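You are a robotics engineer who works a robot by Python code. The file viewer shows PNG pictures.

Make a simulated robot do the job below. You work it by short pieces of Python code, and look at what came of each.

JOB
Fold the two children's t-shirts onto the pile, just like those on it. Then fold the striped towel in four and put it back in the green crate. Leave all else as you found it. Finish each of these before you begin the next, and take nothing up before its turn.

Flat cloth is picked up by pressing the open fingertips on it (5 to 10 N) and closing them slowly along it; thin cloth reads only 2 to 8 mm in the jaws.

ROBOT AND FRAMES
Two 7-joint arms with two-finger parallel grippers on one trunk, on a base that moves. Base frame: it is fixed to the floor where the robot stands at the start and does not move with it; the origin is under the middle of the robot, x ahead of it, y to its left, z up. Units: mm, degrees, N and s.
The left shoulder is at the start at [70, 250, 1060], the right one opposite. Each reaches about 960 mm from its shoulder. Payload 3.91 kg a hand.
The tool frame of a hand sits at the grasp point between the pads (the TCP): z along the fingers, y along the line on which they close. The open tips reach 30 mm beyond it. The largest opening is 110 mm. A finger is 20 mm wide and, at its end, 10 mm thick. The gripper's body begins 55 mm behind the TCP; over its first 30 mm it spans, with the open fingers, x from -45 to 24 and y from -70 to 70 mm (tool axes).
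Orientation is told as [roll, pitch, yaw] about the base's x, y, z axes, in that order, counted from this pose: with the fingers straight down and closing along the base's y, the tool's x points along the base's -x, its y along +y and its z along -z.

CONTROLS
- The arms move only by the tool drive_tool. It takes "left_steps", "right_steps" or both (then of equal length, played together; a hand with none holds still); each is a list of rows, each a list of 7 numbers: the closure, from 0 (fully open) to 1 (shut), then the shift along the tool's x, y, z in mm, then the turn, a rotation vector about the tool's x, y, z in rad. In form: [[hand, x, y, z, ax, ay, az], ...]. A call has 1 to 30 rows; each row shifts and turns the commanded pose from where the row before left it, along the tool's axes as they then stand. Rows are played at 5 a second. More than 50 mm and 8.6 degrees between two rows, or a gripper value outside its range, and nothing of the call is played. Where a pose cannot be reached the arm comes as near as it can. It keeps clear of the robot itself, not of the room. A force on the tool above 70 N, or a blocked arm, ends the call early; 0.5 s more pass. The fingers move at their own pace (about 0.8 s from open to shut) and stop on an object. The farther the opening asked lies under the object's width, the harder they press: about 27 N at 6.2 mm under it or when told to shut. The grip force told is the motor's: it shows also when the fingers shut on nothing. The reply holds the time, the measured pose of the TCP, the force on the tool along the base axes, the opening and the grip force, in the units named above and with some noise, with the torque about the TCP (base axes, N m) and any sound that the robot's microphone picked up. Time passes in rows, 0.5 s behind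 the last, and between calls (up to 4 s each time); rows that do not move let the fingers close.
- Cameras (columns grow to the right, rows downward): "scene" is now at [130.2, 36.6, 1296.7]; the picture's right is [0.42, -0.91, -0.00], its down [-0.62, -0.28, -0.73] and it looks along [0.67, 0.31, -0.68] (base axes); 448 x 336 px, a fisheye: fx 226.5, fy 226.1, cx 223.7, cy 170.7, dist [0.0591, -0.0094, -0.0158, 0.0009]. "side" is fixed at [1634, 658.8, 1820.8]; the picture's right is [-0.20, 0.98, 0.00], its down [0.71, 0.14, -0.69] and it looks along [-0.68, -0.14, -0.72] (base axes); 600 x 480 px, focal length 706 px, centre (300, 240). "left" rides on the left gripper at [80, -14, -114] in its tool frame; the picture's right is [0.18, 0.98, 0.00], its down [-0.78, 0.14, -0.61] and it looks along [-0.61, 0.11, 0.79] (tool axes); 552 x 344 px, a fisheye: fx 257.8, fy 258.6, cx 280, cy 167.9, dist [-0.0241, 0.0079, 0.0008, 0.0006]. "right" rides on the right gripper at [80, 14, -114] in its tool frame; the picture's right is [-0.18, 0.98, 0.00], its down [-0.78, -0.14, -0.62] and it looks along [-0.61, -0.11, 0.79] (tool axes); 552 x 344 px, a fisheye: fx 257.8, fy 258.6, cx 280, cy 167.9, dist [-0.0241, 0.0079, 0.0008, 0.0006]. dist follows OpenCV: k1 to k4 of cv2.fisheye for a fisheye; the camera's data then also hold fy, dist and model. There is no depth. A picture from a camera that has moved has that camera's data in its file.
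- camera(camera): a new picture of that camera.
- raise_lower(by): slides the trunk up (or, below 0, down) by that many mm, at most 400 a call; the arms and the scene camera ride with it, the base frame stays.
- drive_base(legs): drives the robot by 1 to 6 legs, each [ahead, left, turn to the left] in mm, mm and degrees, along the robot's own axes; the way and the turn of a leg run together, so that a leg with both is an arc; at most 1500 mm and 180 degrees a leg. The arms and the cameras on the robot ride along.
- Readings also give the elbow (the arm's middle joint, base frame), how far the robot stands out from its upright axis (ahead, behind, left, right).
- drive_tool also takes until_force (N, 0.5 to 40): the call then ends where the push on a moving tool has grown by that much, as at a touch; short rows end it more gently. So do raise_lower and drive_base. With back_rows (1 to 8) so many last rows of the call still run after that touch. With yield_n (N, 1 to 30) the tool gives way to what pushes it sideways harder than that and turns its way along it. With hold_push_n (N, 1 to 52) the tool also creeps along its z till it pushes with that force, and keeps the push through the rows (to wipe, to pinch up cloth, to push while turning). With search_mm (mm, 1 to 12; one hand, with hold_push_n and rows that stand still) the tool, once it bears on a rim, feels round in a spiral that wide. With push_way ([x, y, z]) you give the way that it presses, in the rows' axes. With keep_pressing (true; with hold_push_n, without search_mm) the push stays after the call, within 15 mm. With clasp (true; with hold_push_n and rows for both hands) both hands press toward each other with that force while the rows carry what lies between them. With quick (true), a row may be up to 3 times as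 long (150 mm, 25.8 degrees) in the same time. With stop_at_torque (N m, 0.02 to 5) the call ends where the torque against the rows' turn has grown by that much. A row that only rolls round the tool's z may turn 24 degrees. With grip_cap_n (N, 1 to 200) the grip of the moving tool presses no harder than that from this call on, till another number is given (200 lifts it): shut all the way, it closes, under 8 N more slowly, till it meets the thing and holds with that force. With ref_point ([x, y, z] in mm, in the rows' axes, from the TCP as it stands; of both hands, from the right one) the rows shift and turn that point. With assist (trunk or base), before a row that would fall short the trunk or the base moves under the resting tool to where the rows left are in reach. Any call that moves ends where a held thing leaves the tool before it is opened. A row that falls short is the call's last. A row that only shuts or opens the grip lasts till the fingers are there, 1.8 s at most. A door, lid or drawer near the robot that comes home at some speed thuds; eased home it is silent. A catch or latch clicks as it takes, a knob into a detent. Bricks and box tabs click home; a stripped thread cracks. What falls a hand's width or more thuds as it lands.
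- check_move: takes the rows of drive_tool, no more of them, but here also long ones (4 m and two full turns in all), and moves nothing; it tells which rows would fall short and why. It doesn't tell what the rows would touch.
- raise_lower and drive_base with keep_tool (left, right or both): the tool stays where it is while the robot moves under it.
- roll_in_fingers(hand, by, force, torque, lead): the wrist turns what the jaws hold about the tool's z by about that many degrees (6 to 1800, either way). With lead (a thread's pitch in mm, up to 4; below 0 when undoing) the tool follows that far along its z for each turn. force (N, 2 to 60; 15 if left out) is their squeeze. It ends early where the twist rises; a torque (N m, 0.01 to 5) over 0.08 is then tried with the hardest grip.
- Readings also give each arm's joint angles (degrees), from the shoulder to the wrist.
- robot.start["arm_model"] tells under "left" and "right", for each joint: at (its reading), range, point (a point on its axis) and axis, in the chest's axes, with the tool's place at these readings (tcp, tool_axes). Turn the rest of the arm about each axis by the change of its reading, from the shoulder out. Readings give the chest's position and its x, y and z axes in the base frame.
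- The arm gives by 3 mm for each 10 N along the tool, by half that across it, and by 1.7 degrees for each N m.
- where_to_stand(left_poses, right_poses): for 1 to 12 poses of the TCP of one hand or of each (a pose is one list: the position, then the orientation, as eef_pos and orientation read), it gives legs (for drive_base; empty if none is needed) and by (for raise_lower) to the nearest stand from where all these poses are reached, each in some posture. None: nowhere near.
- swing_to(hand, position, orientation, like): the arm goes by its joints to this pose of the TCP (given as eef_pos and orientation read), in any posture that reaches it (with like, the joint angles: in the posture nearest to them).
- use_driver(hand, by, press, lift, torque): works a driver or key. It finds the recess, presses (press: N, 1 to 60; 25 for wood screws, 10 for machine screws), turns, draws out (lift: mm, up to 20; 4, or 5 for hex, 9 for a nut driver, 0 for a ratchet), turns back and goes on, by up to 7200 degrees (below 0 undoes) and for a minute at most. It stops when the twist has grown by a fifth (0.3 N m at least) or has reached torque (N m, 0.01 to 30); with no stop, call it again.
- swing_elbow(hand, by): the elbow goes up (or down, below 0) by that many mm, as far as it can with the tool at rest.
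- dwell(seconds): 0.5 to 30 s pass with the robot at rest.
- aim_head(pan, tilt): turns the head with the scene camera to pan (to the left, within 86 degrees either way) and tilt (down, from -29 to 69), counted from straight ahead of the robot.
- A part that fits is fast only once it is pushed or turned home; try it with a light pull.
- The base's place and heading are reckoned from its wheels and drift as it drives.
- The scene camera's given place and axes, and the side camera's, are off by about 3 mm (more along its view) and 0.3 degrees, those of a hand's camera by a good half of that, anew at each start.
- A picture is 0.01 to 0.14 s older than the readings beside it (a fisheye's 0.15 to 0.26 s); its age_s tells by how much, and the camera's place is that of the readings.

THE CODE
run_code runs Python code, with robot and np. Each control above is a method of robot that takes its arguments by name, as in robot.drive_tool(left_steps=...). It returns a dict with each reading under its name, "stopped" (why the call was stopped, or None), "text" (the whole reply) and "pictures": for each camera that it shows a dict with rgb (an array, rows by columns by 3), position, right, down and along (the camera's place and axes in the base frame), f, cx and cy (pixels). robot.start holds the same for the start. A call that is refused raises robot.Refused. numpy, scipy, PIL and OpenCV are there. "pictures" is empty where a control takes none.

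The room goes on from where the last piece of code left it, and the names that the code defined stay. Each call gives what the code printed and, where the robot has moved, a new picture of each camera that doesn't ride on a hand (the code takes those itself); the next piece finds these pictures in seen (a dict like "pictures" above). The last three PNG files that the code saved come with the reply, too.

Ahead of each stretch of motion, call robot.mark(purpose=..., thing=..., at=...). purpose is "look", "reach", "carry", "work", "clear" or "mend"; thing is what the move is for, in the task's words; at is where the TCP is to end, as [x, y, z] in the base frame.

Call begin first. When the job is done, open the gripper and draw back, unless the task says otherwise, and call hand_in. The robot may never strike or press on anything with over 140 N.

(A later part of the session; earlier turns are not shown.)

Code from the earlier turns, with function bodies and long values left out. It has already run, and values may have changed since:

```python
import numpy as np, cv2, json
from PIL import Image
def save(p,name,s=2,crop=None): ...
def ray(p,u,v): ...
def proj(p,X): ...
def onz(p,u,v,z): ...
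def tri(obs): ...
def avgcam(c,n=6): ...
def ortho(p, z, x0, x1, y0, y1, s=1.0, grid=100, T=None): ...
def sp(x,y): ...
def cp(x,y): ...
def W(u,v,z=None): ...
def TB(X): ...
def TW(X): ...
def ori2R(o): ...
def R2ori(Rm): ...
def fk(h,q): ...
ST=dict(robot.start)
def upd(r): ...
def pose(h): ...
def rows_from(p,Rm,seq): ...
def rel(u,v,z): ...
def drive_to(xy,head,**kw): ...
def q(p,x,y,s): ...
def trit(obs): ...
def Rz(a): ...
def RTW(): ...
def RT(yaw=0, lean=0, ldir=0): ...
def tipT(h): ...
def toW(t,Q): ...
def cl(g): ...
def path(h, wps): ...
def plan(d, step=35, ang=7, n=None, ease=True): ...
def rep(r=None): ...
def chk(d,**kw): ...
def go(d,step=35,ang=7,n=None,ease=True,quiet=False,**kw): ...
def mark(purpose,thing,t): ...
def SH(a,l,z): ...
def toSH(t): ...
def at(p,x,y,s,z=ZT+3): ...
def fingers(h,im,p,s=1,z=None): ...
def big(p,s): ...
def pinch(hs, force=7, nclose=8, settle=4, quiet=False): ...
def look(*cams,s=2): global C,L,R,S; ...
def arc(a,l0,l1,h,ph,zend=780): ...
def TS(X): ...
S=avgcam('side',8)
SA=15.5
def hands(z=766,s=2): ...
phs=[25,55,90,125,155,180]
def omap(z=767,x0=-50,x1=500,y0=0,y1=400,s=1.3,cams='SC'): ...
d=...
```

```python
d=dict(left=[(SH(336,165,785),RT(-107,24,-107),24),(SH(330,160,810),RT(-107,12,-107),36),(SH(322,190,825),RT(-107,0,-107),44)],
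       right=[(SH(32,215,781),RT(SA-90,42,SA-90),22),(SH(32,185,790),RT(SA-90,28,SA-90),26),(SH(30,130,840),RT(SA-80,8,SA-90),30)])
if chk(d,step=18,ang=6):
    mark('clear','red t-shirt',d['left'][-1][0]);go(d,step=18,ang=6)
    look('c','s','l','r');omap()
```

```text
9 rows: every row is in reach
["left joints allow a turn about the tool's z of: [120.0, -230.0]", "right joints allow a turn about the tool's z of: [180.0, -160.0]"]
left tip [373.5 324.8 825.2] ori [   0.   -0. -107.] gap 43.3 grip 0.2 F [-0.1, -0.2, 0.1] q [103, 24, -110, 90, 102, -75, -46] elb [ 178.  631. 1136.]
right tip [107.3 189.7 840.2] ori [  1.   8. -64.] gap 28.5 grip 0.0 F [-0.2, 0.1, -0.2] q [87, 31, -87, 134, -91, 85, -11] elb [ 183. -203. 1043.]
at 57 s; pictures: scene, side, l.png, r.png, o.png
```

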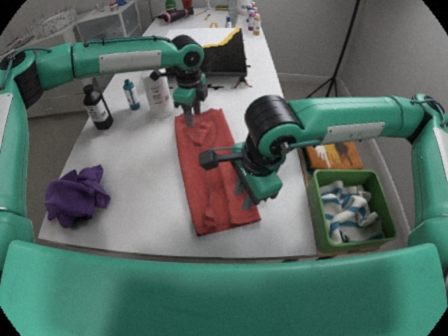

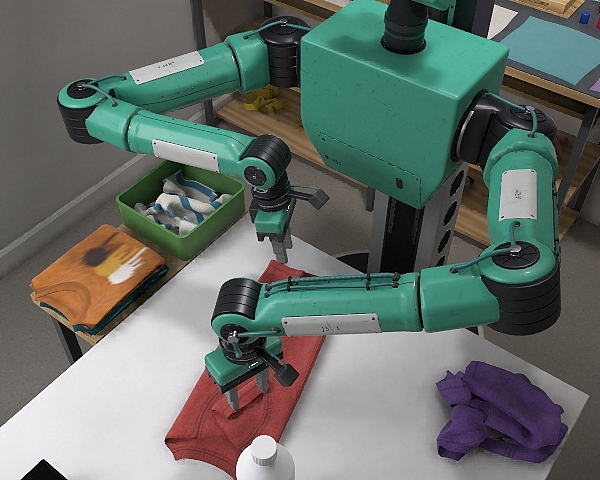

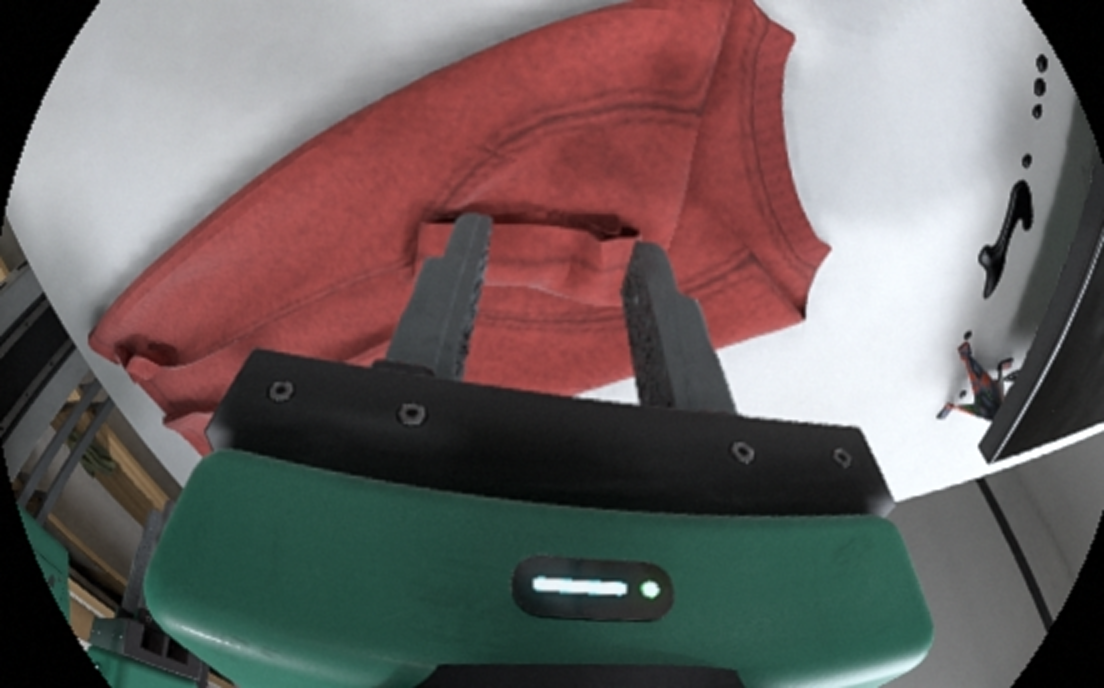

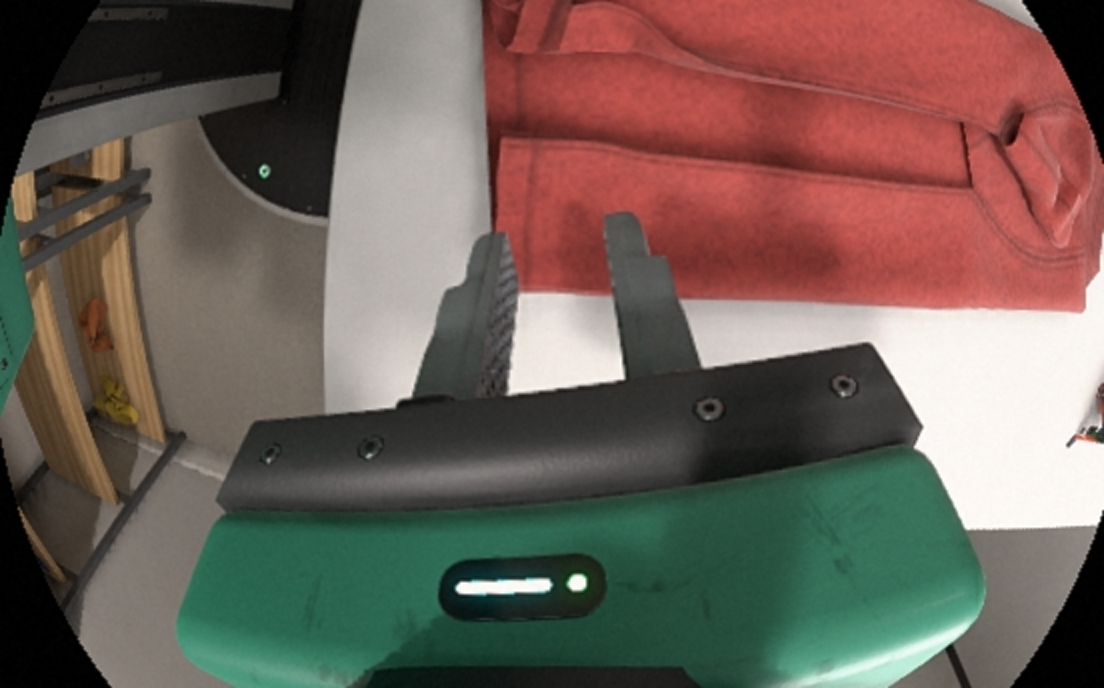

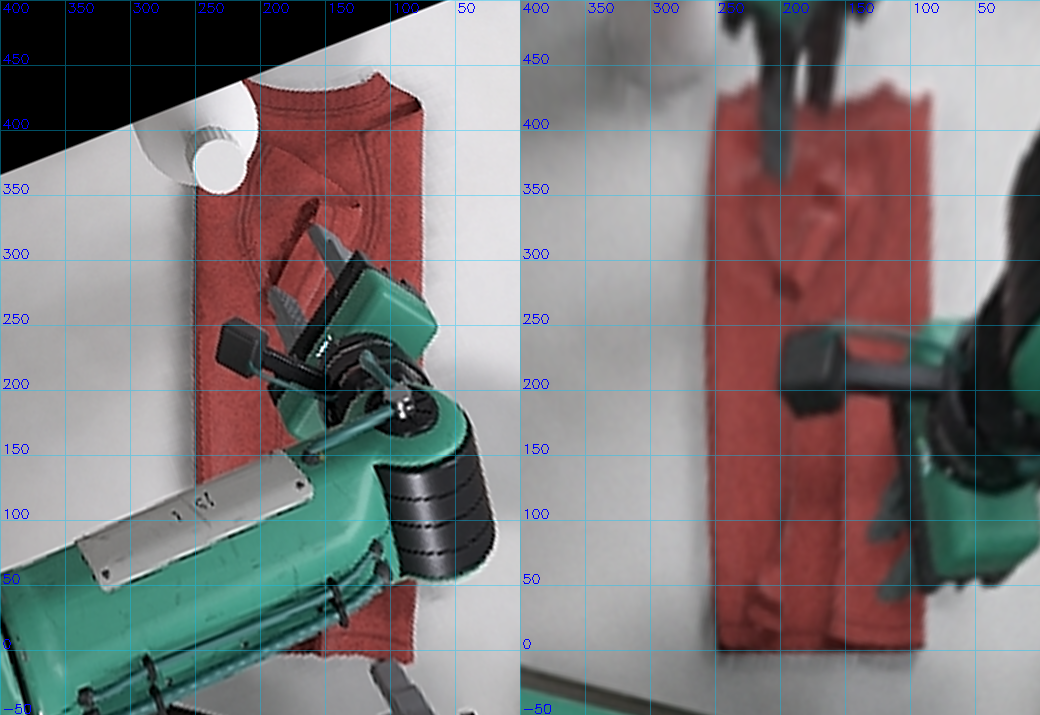

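```python
d=dict(left=[(SH(314,202,790),RT(-99),36),(SH(312,196,775),RT(-98),36),(SH(298,165,774),RT(-100),36),(SH(275,112,773),RT(-104),36),(SH(255,110,825),RT(-95),36)])
if chk(d,step=16,ang=6):
    mark('work','red t-shirt',d['left'][-2][0]);go(d,step=16,ang=6)
    look('c','s','l','r');omap()
```

```text
15 rows: every row is in reach
["left joints allow a turn about the tool's z of: [150.0, -220.0]"]
left tip [330.2 229.9 824.3] ori [ -0.   0. -95.] gap 36.5 grip 0.1 F [0.0, 0.4, 0.0] q [103, 14, -110, 91, 103, -74, -23] elb [ 197.  563. 1145.]
right tip [107.3 189.3 840.1] ori [  1.   8. -65.] gap 28.5 grip 0.1 F [-0.1, -0.3, 0.0] q [87, 31, -87, 134, -91, 85, -11] elb [ 183. -203. 1043.]
at 60 s; pictures: scene, side, l.png, r.png, o.png
```

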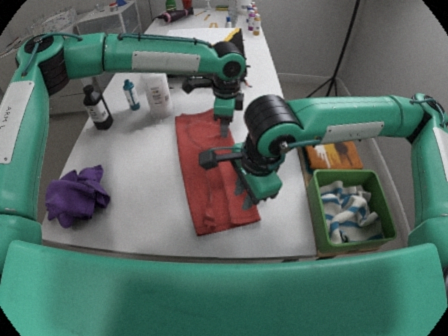

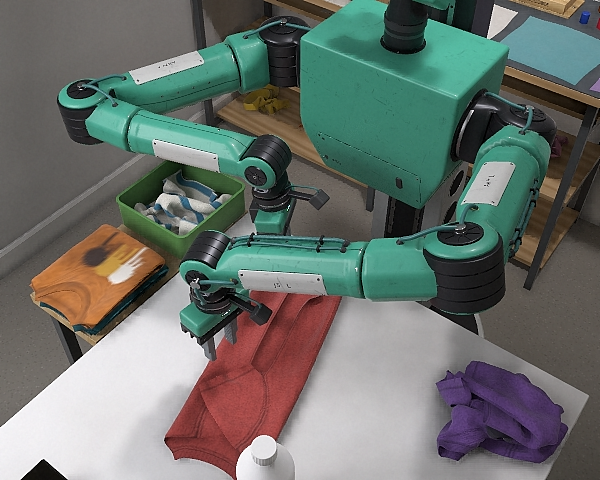

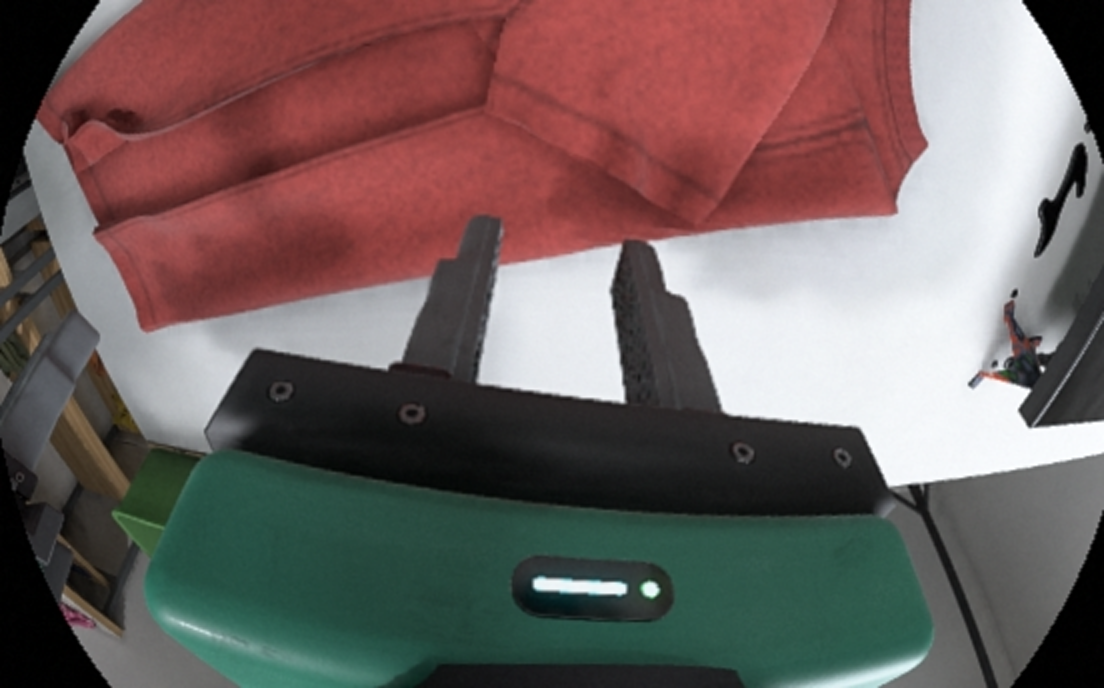

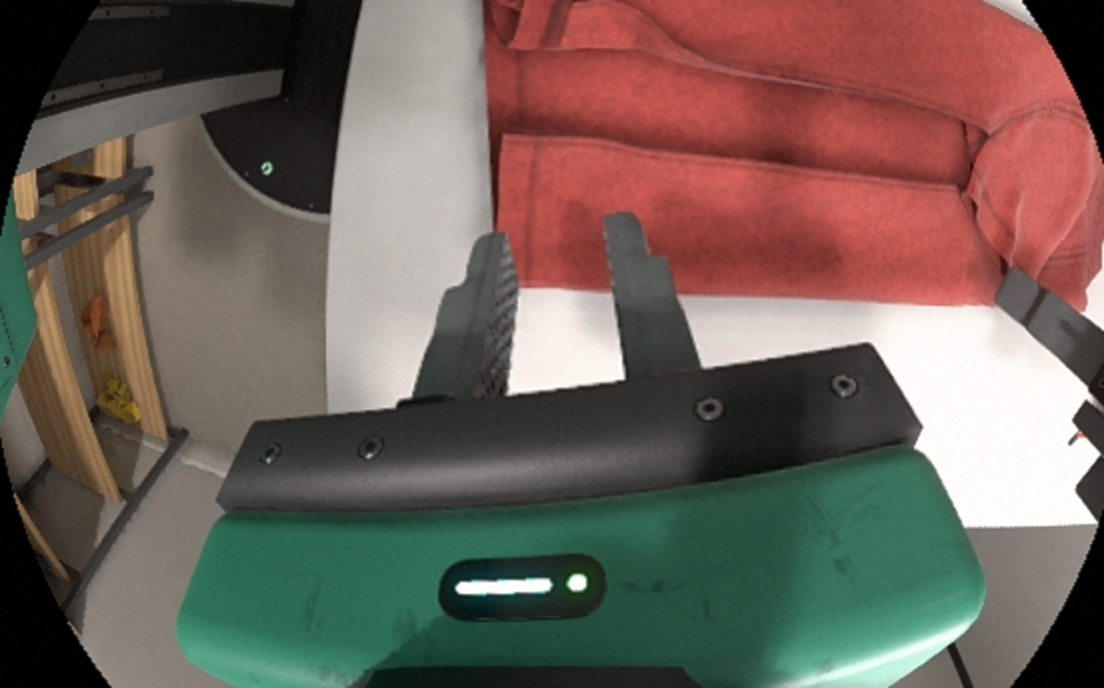

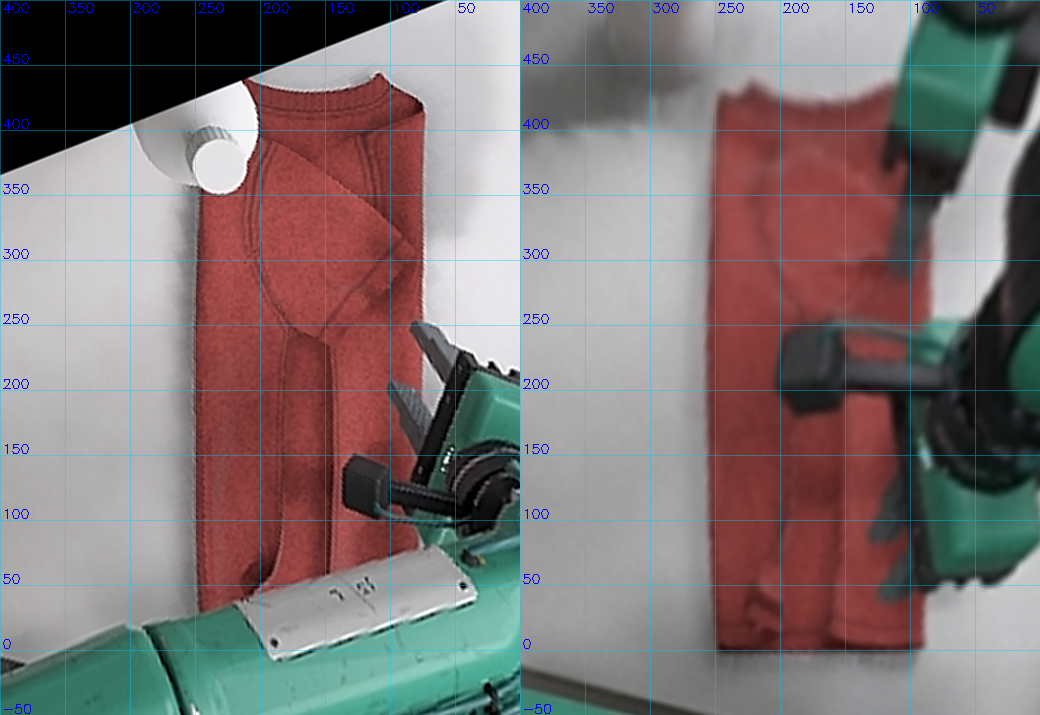

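```python
def emu(d,shift=(0,0,0),verbose=True):
    # long rows through the waypoints, as if the robot stood shifted by `shift` (table frame)
    o={h+'_steps':rows_from(*pose(h),[toW(np.array(w[0],float)-shift,w[1])+(cl(w[2]),) for w in ws]) for h,ws in d.items()}
    try: t=robot.check_move(**o)['text']
    except robot.Refused as e: t='refused '+str(e)
    if verbose: print(shift,t)
    return t
print('robot',TB(np.array(ST['robot x, y, heading'][:2])))
fold=dict(left=[(SH(150,260,850),RT(-90),30),(SH(22,232,766),RT(-90),30),((-90,240,880),RT(-88),0),((60,225,960),RT(-85,15,0),0),((240,220,790),RT(-80,35,0),0),((160,220,780),RT(-80,10,0),0)],
          right=[(SH(40,60,840),RT(-150),30),(SH(22,98,766),RT(-240),30),((-80,105,880),RT(-255),0),((60,90,960),RT(-265,15,0),0),((240,85,790),RT(-278,35,0),0),((160,85,780),RT(-275,10,0),0)])
for sh in [(-160,0,0),(-160,0,100),(-200,0,100),(-160,-60,100)]:
    emu(fold,sh)
```

```text
robot [-248.73655738  227.05650183]
(-160, 0, 0) every row is in reach
(-160, 0, 100) left hand would fall short: row 5 (row 5: the arm is stretched; short by 6.0 mm and 0.0 degrees; another posture of the arm reaches the last pose; with assist the robot looks for a place from which the rows are in reach)
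(-200, 0, 100) left hand would fall short: row 5 (row 5: joint 4 at its end (1 is at the shoulder); short by 41.0 mm and 3.0 degrees; another posture of the arm reaches the last pose; with assist the robot looks for a place from which the rows are in reach)
(-160, -60, 100) every row is in reach
at 60 s; pictures: scene, side
```

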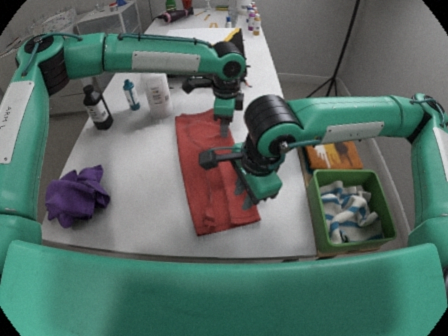

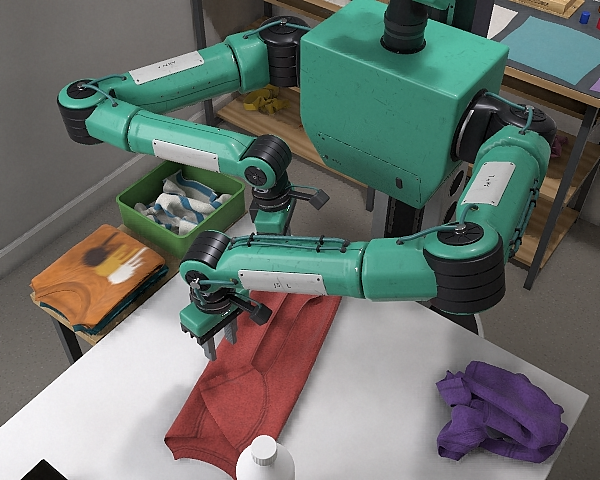

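```python
for sh in [(-160,0,0),(-190,0,0),(-160,0,60),(-160,40,100)]:
  for tilt in (50,60):
    carry=dict(left=[((250,500,900),RT(-80),30)]*11,
       right=[(SH(40,60,840),RT(-150),30),(SH(22,98,766),RT(-240),30),((160,85,780),RT(-275,10,0),0),((20,130,860),RT(-270,25,180),60),((-60,150,800),RT(-270,tilt,180),70),((-10,150,772),RT(-270,tilt,180),70),
       ((100,150,1030),RT(-270,0,180),0),((200,100,1060),RT(-180,0,180),0),((440,-90,1050),RT(-90,0,180),0),((380,-90,950),RT(-90,20,180),0),((250,-90,820),RT(-90,40,180),0)])
    emu(carry,sh)
```

```text
(-160, 0, 0) right hand would fall short: row 4, 5, 6, 7, 9 (row 4: joint 6, 7 at its end (1 is at the shoulder); short by 50.0 mm and 9.0 degrees; another posture of the arm reaches the last pose; with assist the robot looks for a place from which the rows are in reach)
(-160, 0, 0) right hand would fall short: row 4, 5, 6, 7, 9 (row 4: joint 6, 7 at its end (1 is at the shoulder); short by 50.0 mm and 9.0 degrees; another posture of the arm reaches the last pose; with assist the robot looks for a place from which the rows are in reach)
(-190, 0, 0) right hand would fall short: row 4, 5, 6, 7, 9, 10 (row 4: joint 6, 7 at its end (1 is at the shoulder); short by 21.0 mm and 4.0 degrees; another posture of the arm reaches the last pose; with assist the robot looks for a place from which the rows are in reach)
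(-190, 0, 0) right hand would fall short: row 4, 5, 6, 7, 9, 10 (row 4: joint 6, 7 at its end (1 is at the shoulder); short by 21.0 mm and 4.0 degrees; another posture of the arm reaches the last pose; with assist the robot looks for a place from which the rows are in reach)
(-160, 0, 60) right hand would fall short: row 4, 5, 6, 7, 9 (row 4: joint 6, 7 at its end (1 is at the shoulder); short by 12.0 mm and 2.0 degrees; another posture of the arm reaches the last pose; with assist the robot looks for a place from which the rows are in reach)
(-160, 0, 60) right hand would fall short: row 4, 5, 6, 7, 9 (row 4: joint 6, 7 at its end (1 is at the shoulder); short by 12.0 mm and 2.0 degrees; another posture of the arm reaches the last pose; with assist the robot looks for a place from which the rows are in reach)
(-160, 40, 100) right hand would fall short: row 5, 6, 7, 9 (row 5: joint 4, 7 at its end (1 is at the shoulder); short by 82.0 mm and 18.0 degrees; another posture of the arm reaches the last pose; with assist the robot looks for a place from which the rows are in reach)
(-160, 40, 100) right hand would fall short: row 5, 6, 7, 9 (row 5: joint 4, 7 at its end (1 is at the shoulder); short by 91.0 mm and 27.0 degrees; another posture of the arm reaches the last pose; with assist the robot looks for a place from which the rows are in reach)
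at 60 s; pictures: scene, side
```

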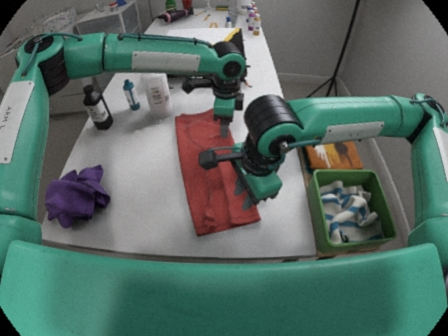

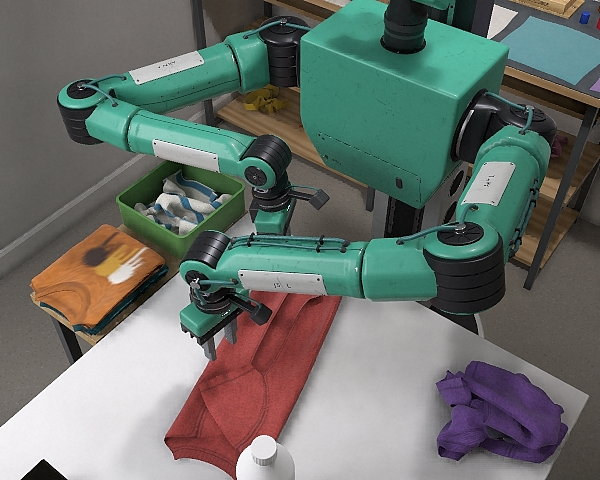

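```python
for sh in [(-160,0,0),(-190,0,0),(-160,0,60),(-180,-50,60)]:
  for tilt in (50,60):
    carry=dict(left=[((250,500,900),RT(-80),30)]*11,
       right=[(SH(40,60,840),RT(-150),30),(SH(22,98,766),RT(-240),30),((160,85,780),RT(-275,10,0),0),((60,130,860),RT(-170,10,180),60),((-60,150,800),RT(-90,tilt,180),70),((-10,150,772),RT(-90,tilt,180),70),
       ((100,150,1030),RT(-90,0,180),0),((200,100,1060),RT(-180,0,180),0),((420,-90,1030),RT(-270,20,180),0),((380,-90,950),RT(-270,25,180),0),((250,-90,820),RT(-270,40,180),0)])
    print(tilt,end=' ');emu(carry,sh)
```

```text
50 (-160, 0, 0) right hand would fall short: row 5, 6, 7 (row 5: joint 4 at its end (1 is at the shoulder); short by 60.0 mm and 34.0 degrees; another posture of the arm reaches the last pose; with assist the robot looks for a place from which the rows are in reach)
60 (-160, 0, 0) right hand would fall short: row 5, 6, 7 (row 5: joint 4 at its end (1 is at the shoulder); short by 66.0 mm and 37.0 degrees; another posture of the arm reaches the last pose; with assist the robot looks for a place from which the rows are in reach)
50 (-190, 0, 0) right hand would fall short: row 5, 6 (row 5: joint 4 at its end (1 is at the shoulder); short by 36.0 mm and 20.0 degrees; another posture of the arm reaches the last pose; with assist the robot looks for a place from which the rows are in reach)
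60 (-190, 0, 0) right hand would fall short: row 5, 6 (row 5: joint 4 at its end (1 is at the shoulder); short by 42.0 mm and 24.0 degrees; another posture of the arm reaches the last pose; with assist the robot looks for a place from which the rows are in reach)
50 (-160, 0, 60) right hand would fall short: row 5 (row 5: joint 4 at its end (1 is at the shoulder); short by 22.0 mm and 12.0 degrees; another posture of the arm reaches the last pose; with assist the robot looks for a place from which the rows are in reach)
60 (-160, 0, 60) right hand would fall short: row 5, 6 (row 5: the arm would meet the robot's body; short by 25.0 mm and 14.0 degrees; another posture of the arm reaches the last pose; with assist the robot looks for a place from which the rows are in reach)
50 (-180, -50, 60) every row is in reach
60 (-180, -50, 60) right hand would fall short: row 5 (row 5: the arm would meet the robot's body; short by 10.0 mm and 6.0 degrees; another posture of the arm reaches the last pose; with assist the robot looks for a place from which the rows are in reach)
at 60 s; pictures: scene, side
```

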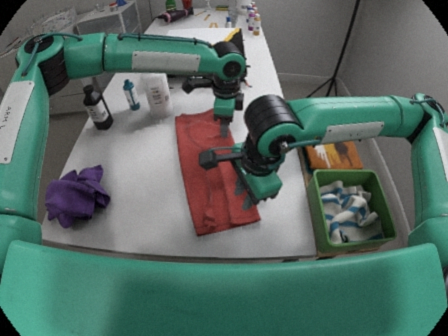

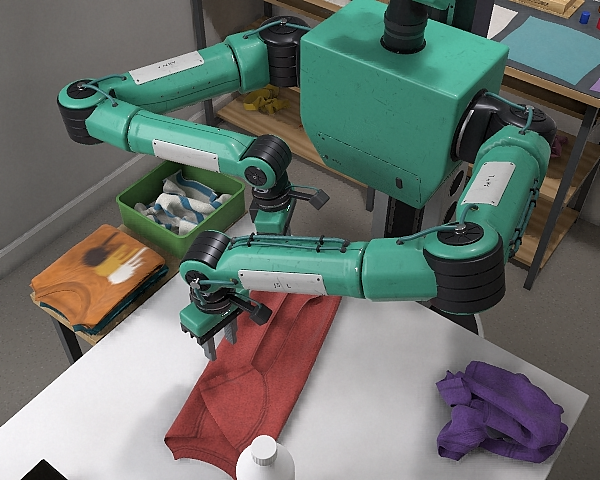

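```python
mark('reach','red t-shirt',SH(22,232,800))
r=drive_to(W(-435,180),-25.4);r=upd(robot.raise_lower(by=60));rep(r)
print(TB(np.array(ST['robot x, y, heading'][:2])),ST['robot x, y, heading'])
r=upd(robot.aim_head(pan=0,tilt=48))
look('c','s');omap()
```

```text
left tip [149.8 172.  883.6] ori [ -0.   0. -96.] gap 36.5 grip 0.1 F [-0.1, 0.1, 0.1] q [103, 14, -109, 91, 103, -74, -23] elb [  23.  508. 1204.]
right tip [-73.9 135.3 899.6] ori [  1.   8. -66.] gap 28.5 grip 0.1 F [-0.4, -0.2, -0.1] q [87, 31, -87, 134, -91, 85, -11] elb [  -6. -258. 1102.]
[-427.6643207   178.40523759] [264.2, 670.6, -25.3]
at 65 s; pictures: scene, side, c.png, s.png, o.png
```

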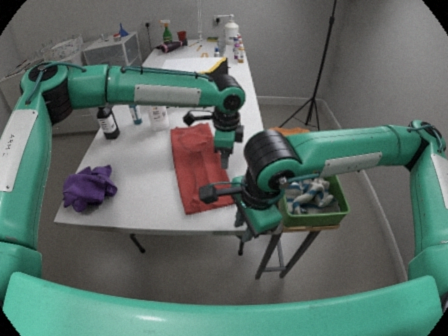

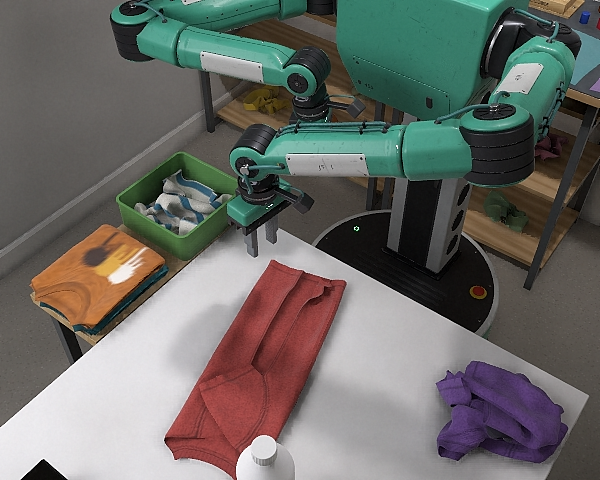

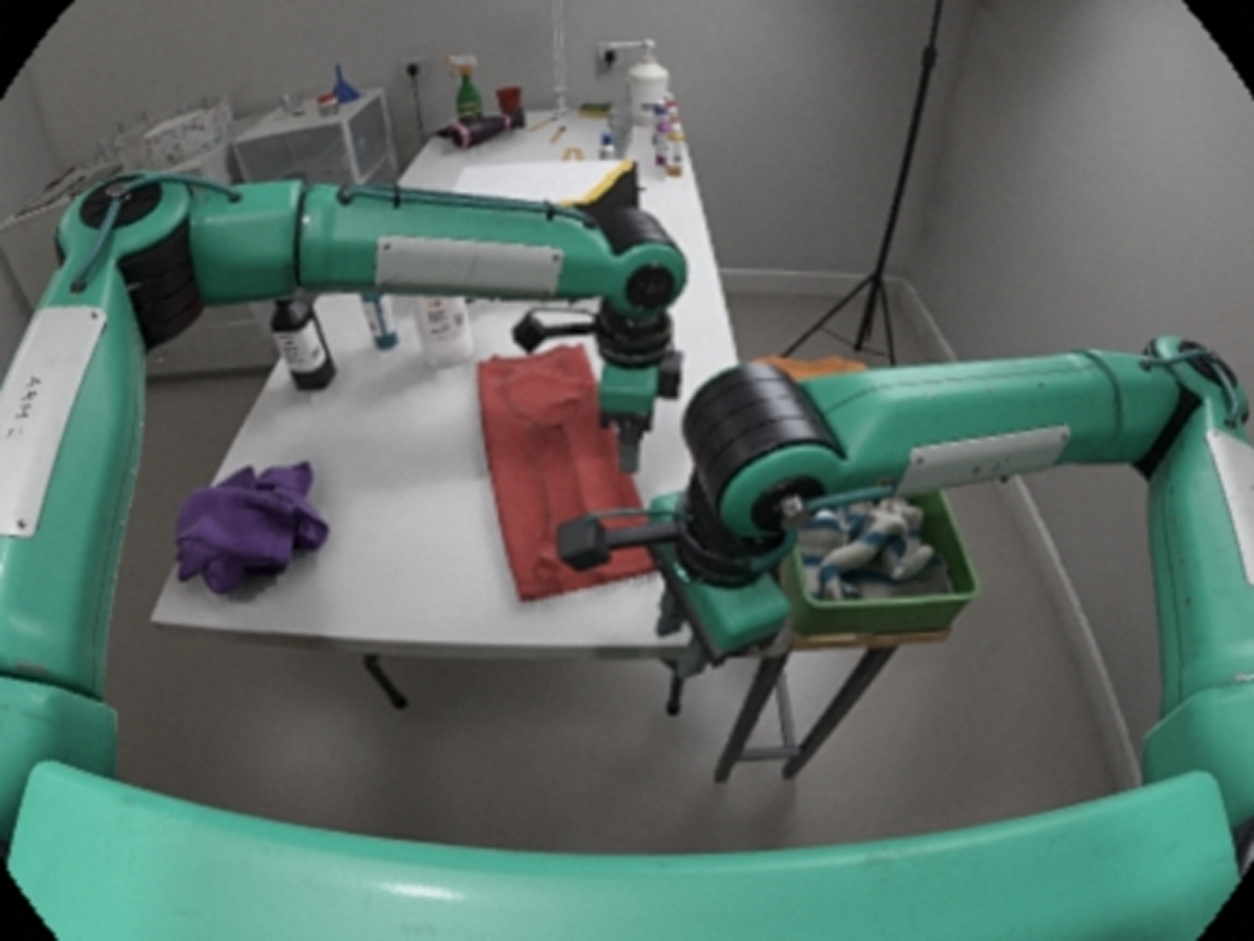

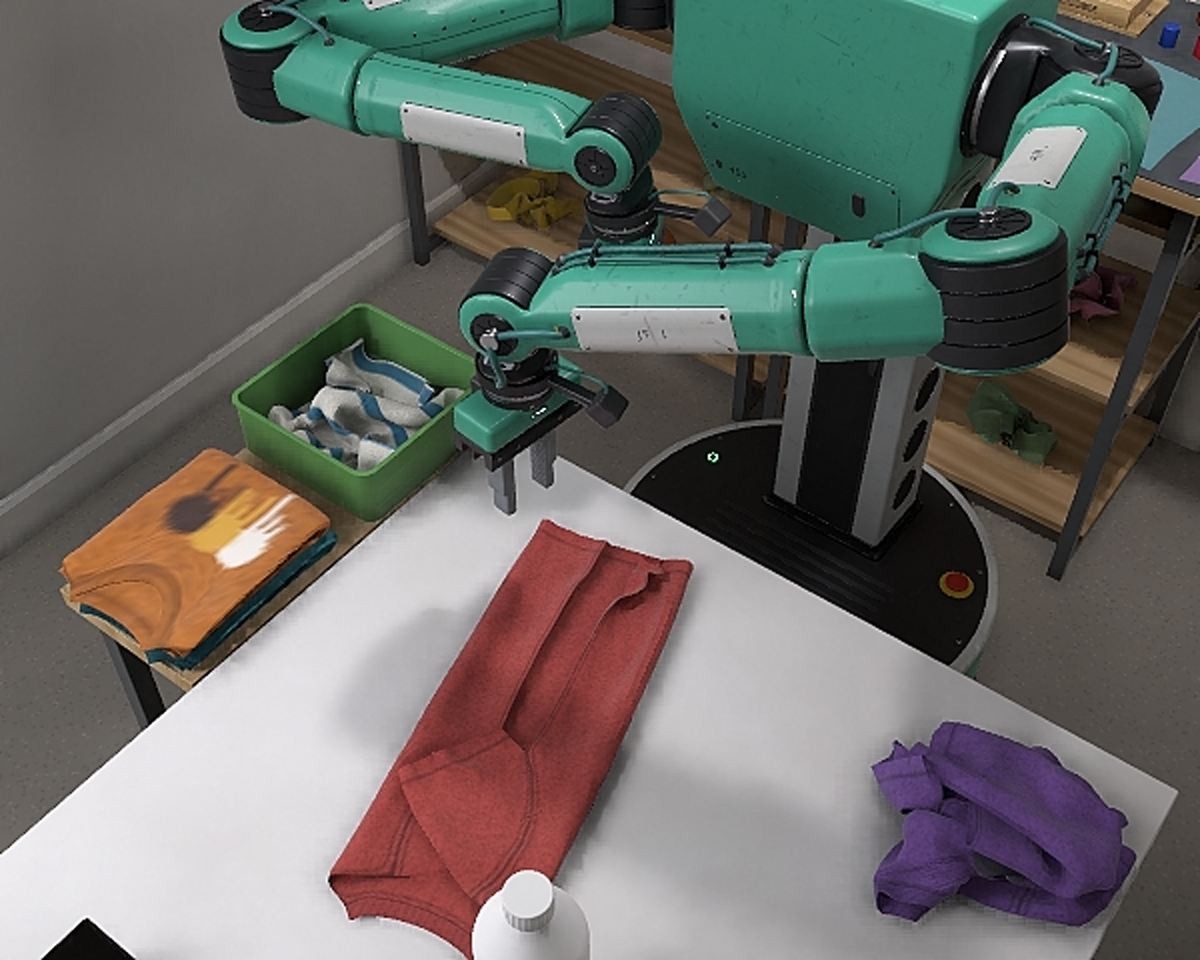

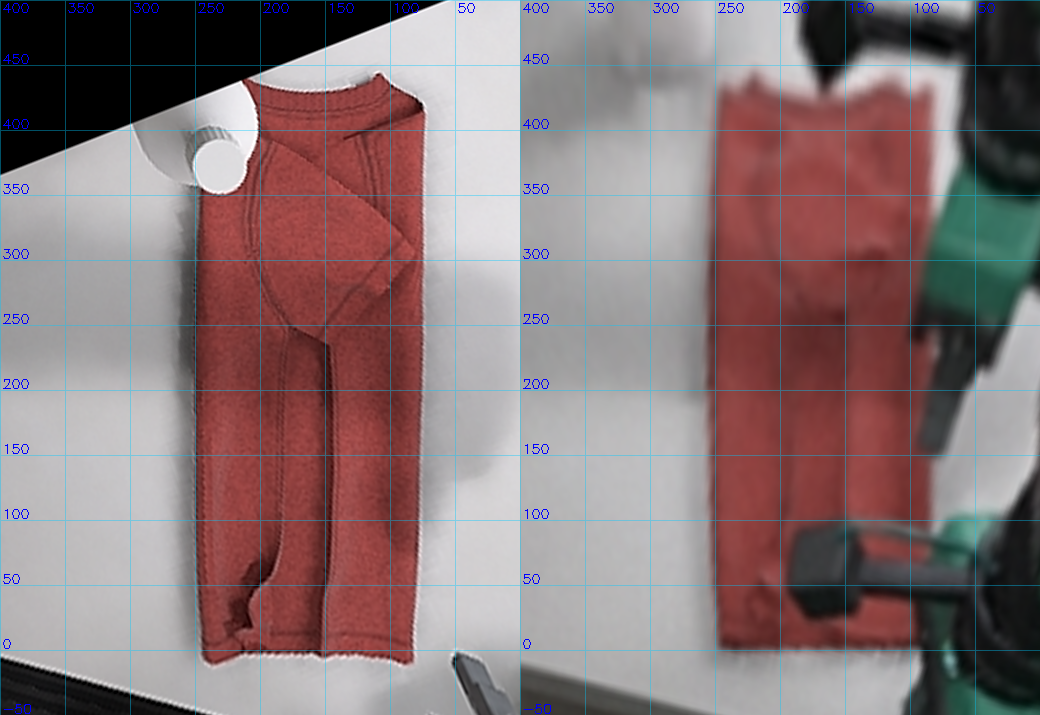

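```python
d=dict(left=[(SH(60,215,870),RT(-92),36),(SH(30,240,830),RT(-88),36),(SH(22,233,795),RT(-85),36)],
       right=[(SH(-110,70,895),RT(-140),36),(SH(-10,85,850),RT(-215),36),(SH(22,100,795),RT(-245),36)])
if chk(d,step=38,ang=8):
    mark('reach','red t-shirt',d['left'][-1][0]);go(d,step=38,ang=8)
    look('s','l','r');hands(769)
```

```text
32 rows: every row is in reach
["left joints allow a turn about the tool's z of: [160.0, -160.0]", "right joints allow a turn about the tool's z of: [30.0, -310.0]"]
left tip [ 72.3 285.5 794.8] ori [ -0.   0. -85.] gap 36.5 grip 0.1 F [-0.2, -0.2, 0.1] q [100, 30, -118, 112, 89, -65, -5] elb [  -8.  612. 1173.]
right tip [108.6 158.  795.5] ori [  0.   0. 115.] gap 34.6 grip 0.1 F [-0.1, -0.2, 0.1] q [79, 22, -92, 100, -101, 86, 144] elb [  14. -199. 1050.]
at 73 s; pictures: scene, side, l.png, r.png, h.png
```

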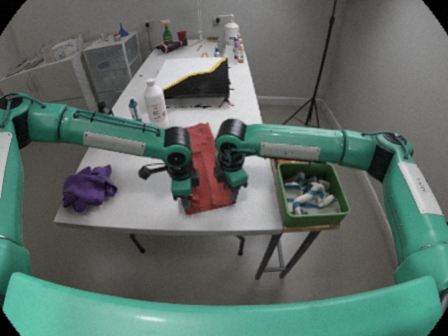

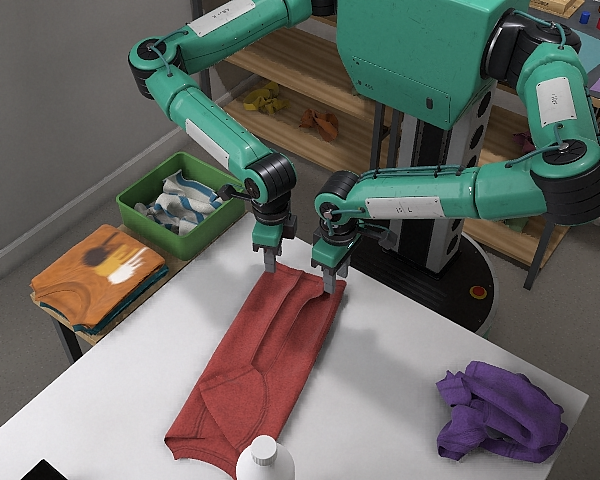

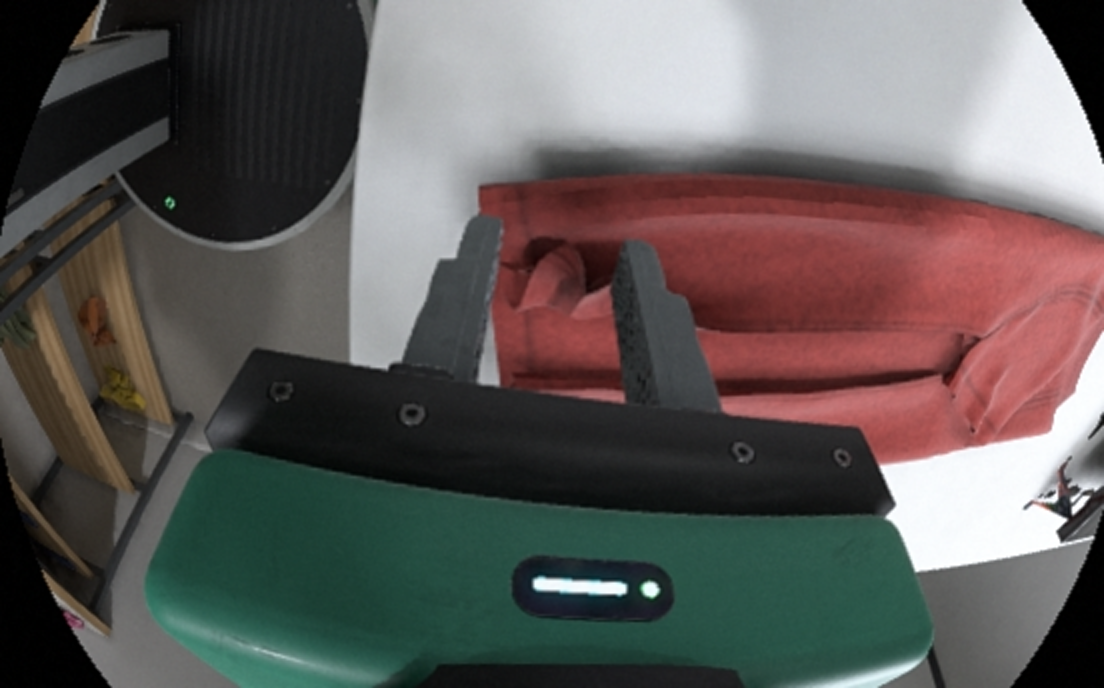

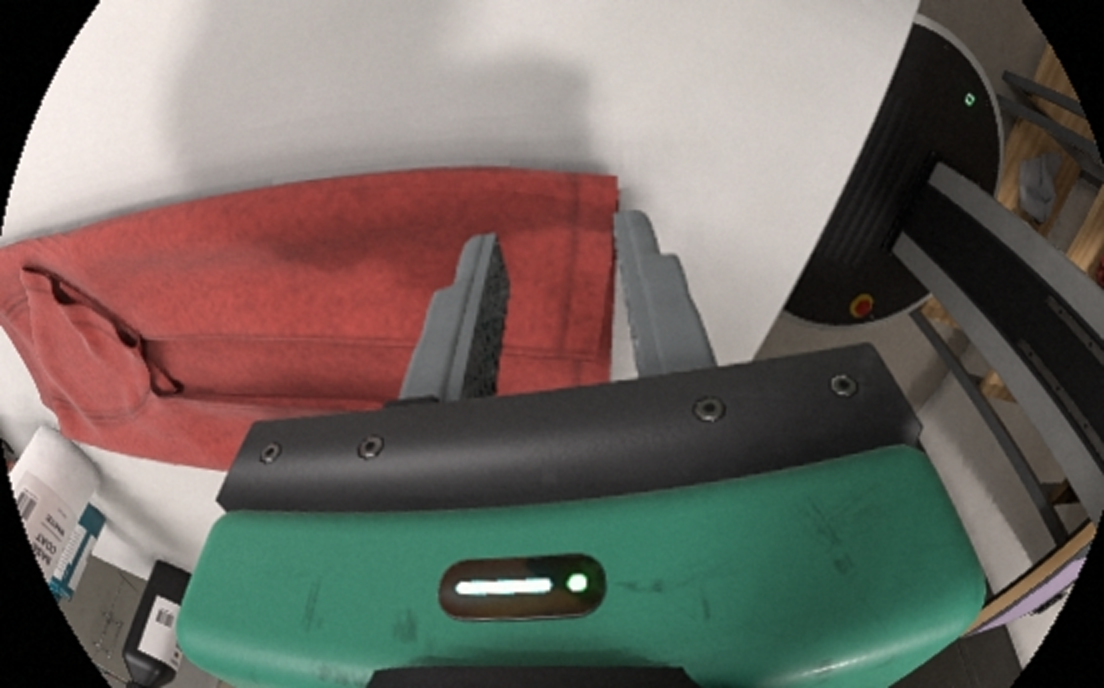

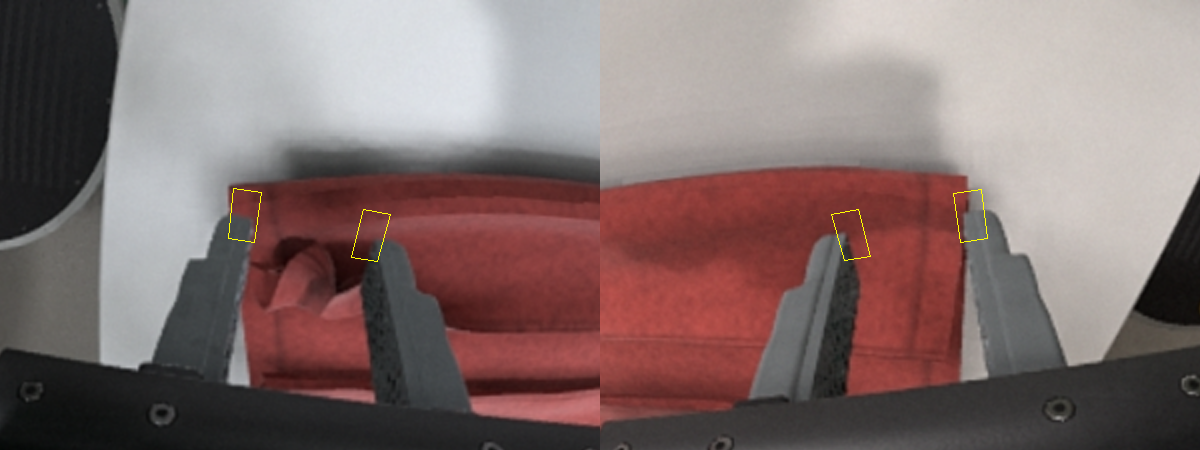

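```python
mark('reach','red t-shirt',SH(22,235,767))
go(dict(left=[(SH(22,235,773),RT(-85),36)],right=[(SH(30,98,774),RT(-245),36)]),step=12,quiet=True)
pinch(dict(left=1,right=-1),force=8,nclose=8,settle=5)
look('s','l','r');hands(769)
print(toSH(tipT('left')[0]),toSH(tipT('right')[0]))
```

```text
["left joints allow a turn about the tool's z of: [160.0, -180.0]", "right joints allow a turn about the tool's z of: [30.0, -170.0]"]
left tip [ 86.4 288.3 764.7] ori [ -0.  -0. -85.] gap 3.8 grip 7.4 F [-2.7, 0.4, 8.6] q [96, 29, -119, 108, 87, -64, -7] elb [  -5.  609. 1150.]
right tip [129.9 164.5 767.7] ori [ -1.  -0. 115.] gap 4.2 grip 6.6 F [-1.4, 1.0, 6.9] q [77, 20, -93, 94, -103, 83, 140] elb [  14. -187. 1035.]
[ 35.7 231.7] [ 44.4 100.8]
at 77 s; pictures: scene, side, l.png, r.png, h.png
```

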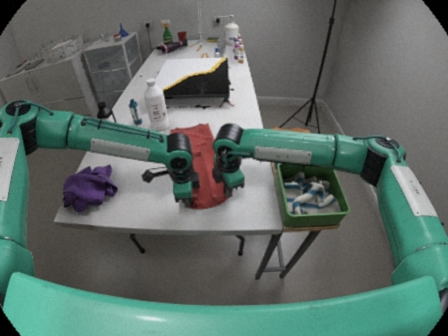

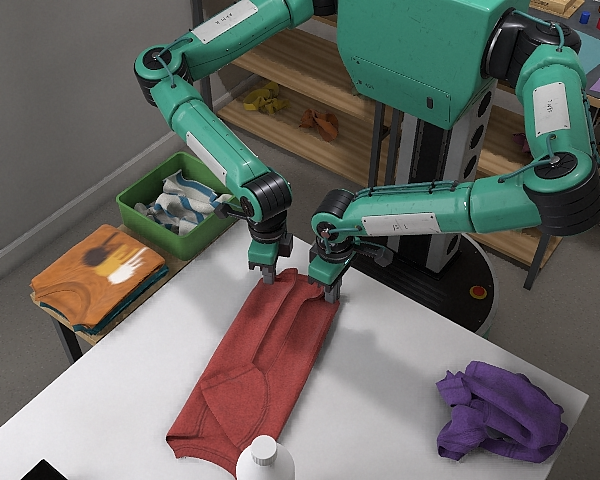

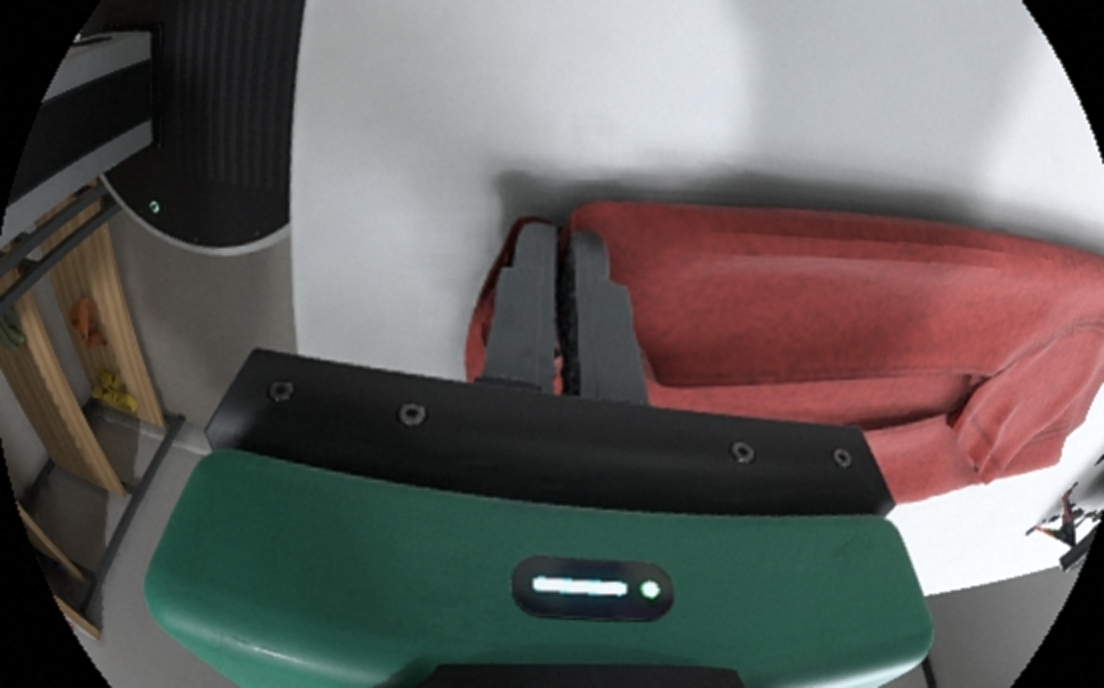

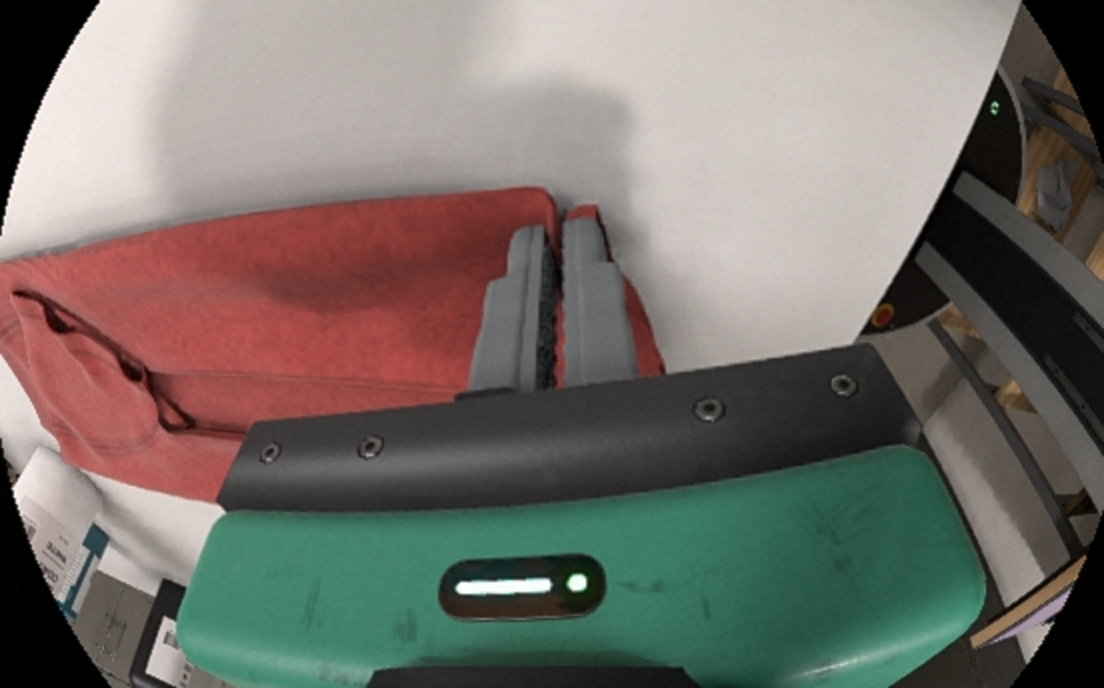

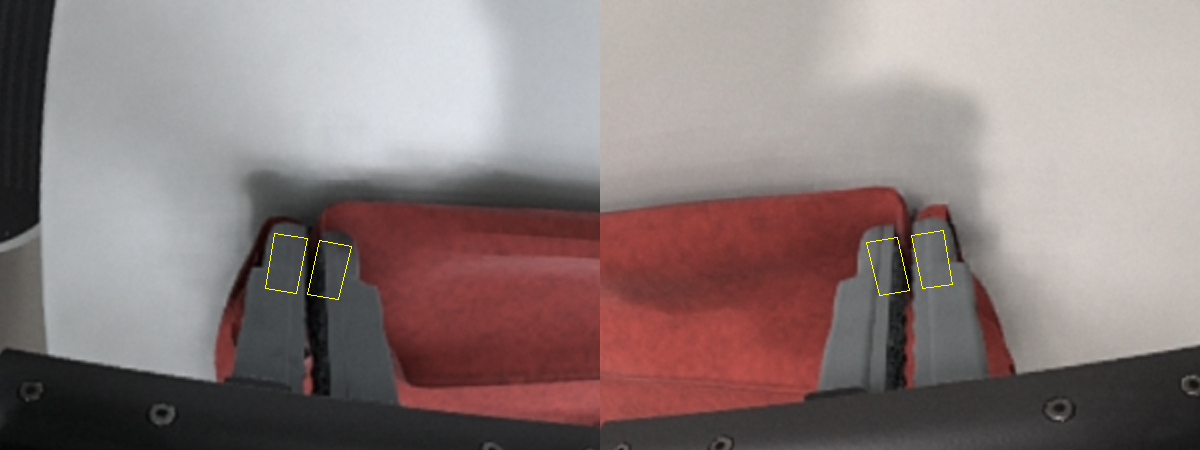

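```python
def both(a,z,lean=0,yl=-85,yr=-245,dl=0,da=0):
    return (SH(a-4+da,232.5+dl,z-1.5),RT(yl,lean,SA),0),(SH(a+4-da,99.5+dl,z+1.5),RT(yr,lean,SA),0)
ws=[both(15,785,-5),both(-80,810,-10,-82,-247),both(-175,835,-10,-80,-250)]
d=dict(left=[w[0] for w in ws],right=[w[1] for w in ws])
if chk(d,step=25,ang=6):
    mark('work','red t-shirt',d['left'][-1][0]);go(d,step=25,ang=6)
    look('c','s','l','r');omap(x0=-200,x1=350);save(S,'s.png',2)
```

```text
11 rows: every row is in reach
["left joints allow a turn about the tool's z of: [230.0, -130.0]", "right joints allow a turn about the tool's z of: [0.0, -170.0]"]
left tip [-120.4  232.3  829.4] ori [ 10.   1. -80.] gap 3.0 grip 5.6 F [0.0, -0.3, -0.1] q [101, 14, -114, 141, 73, -77, 48] elb [  27.  510. 1184.]
right tip [-76.6 105.7 833.9] ori [-10.   1. 110.] gap 4.2 grip 5.8 F [0.0, -0.3, -0.1] q [64, 30, -80, 140, -118, 104, 173] elb [ -39. -256.  965.]
at 80 s; pictures: scene, side, r.png, o.png, s.png
```

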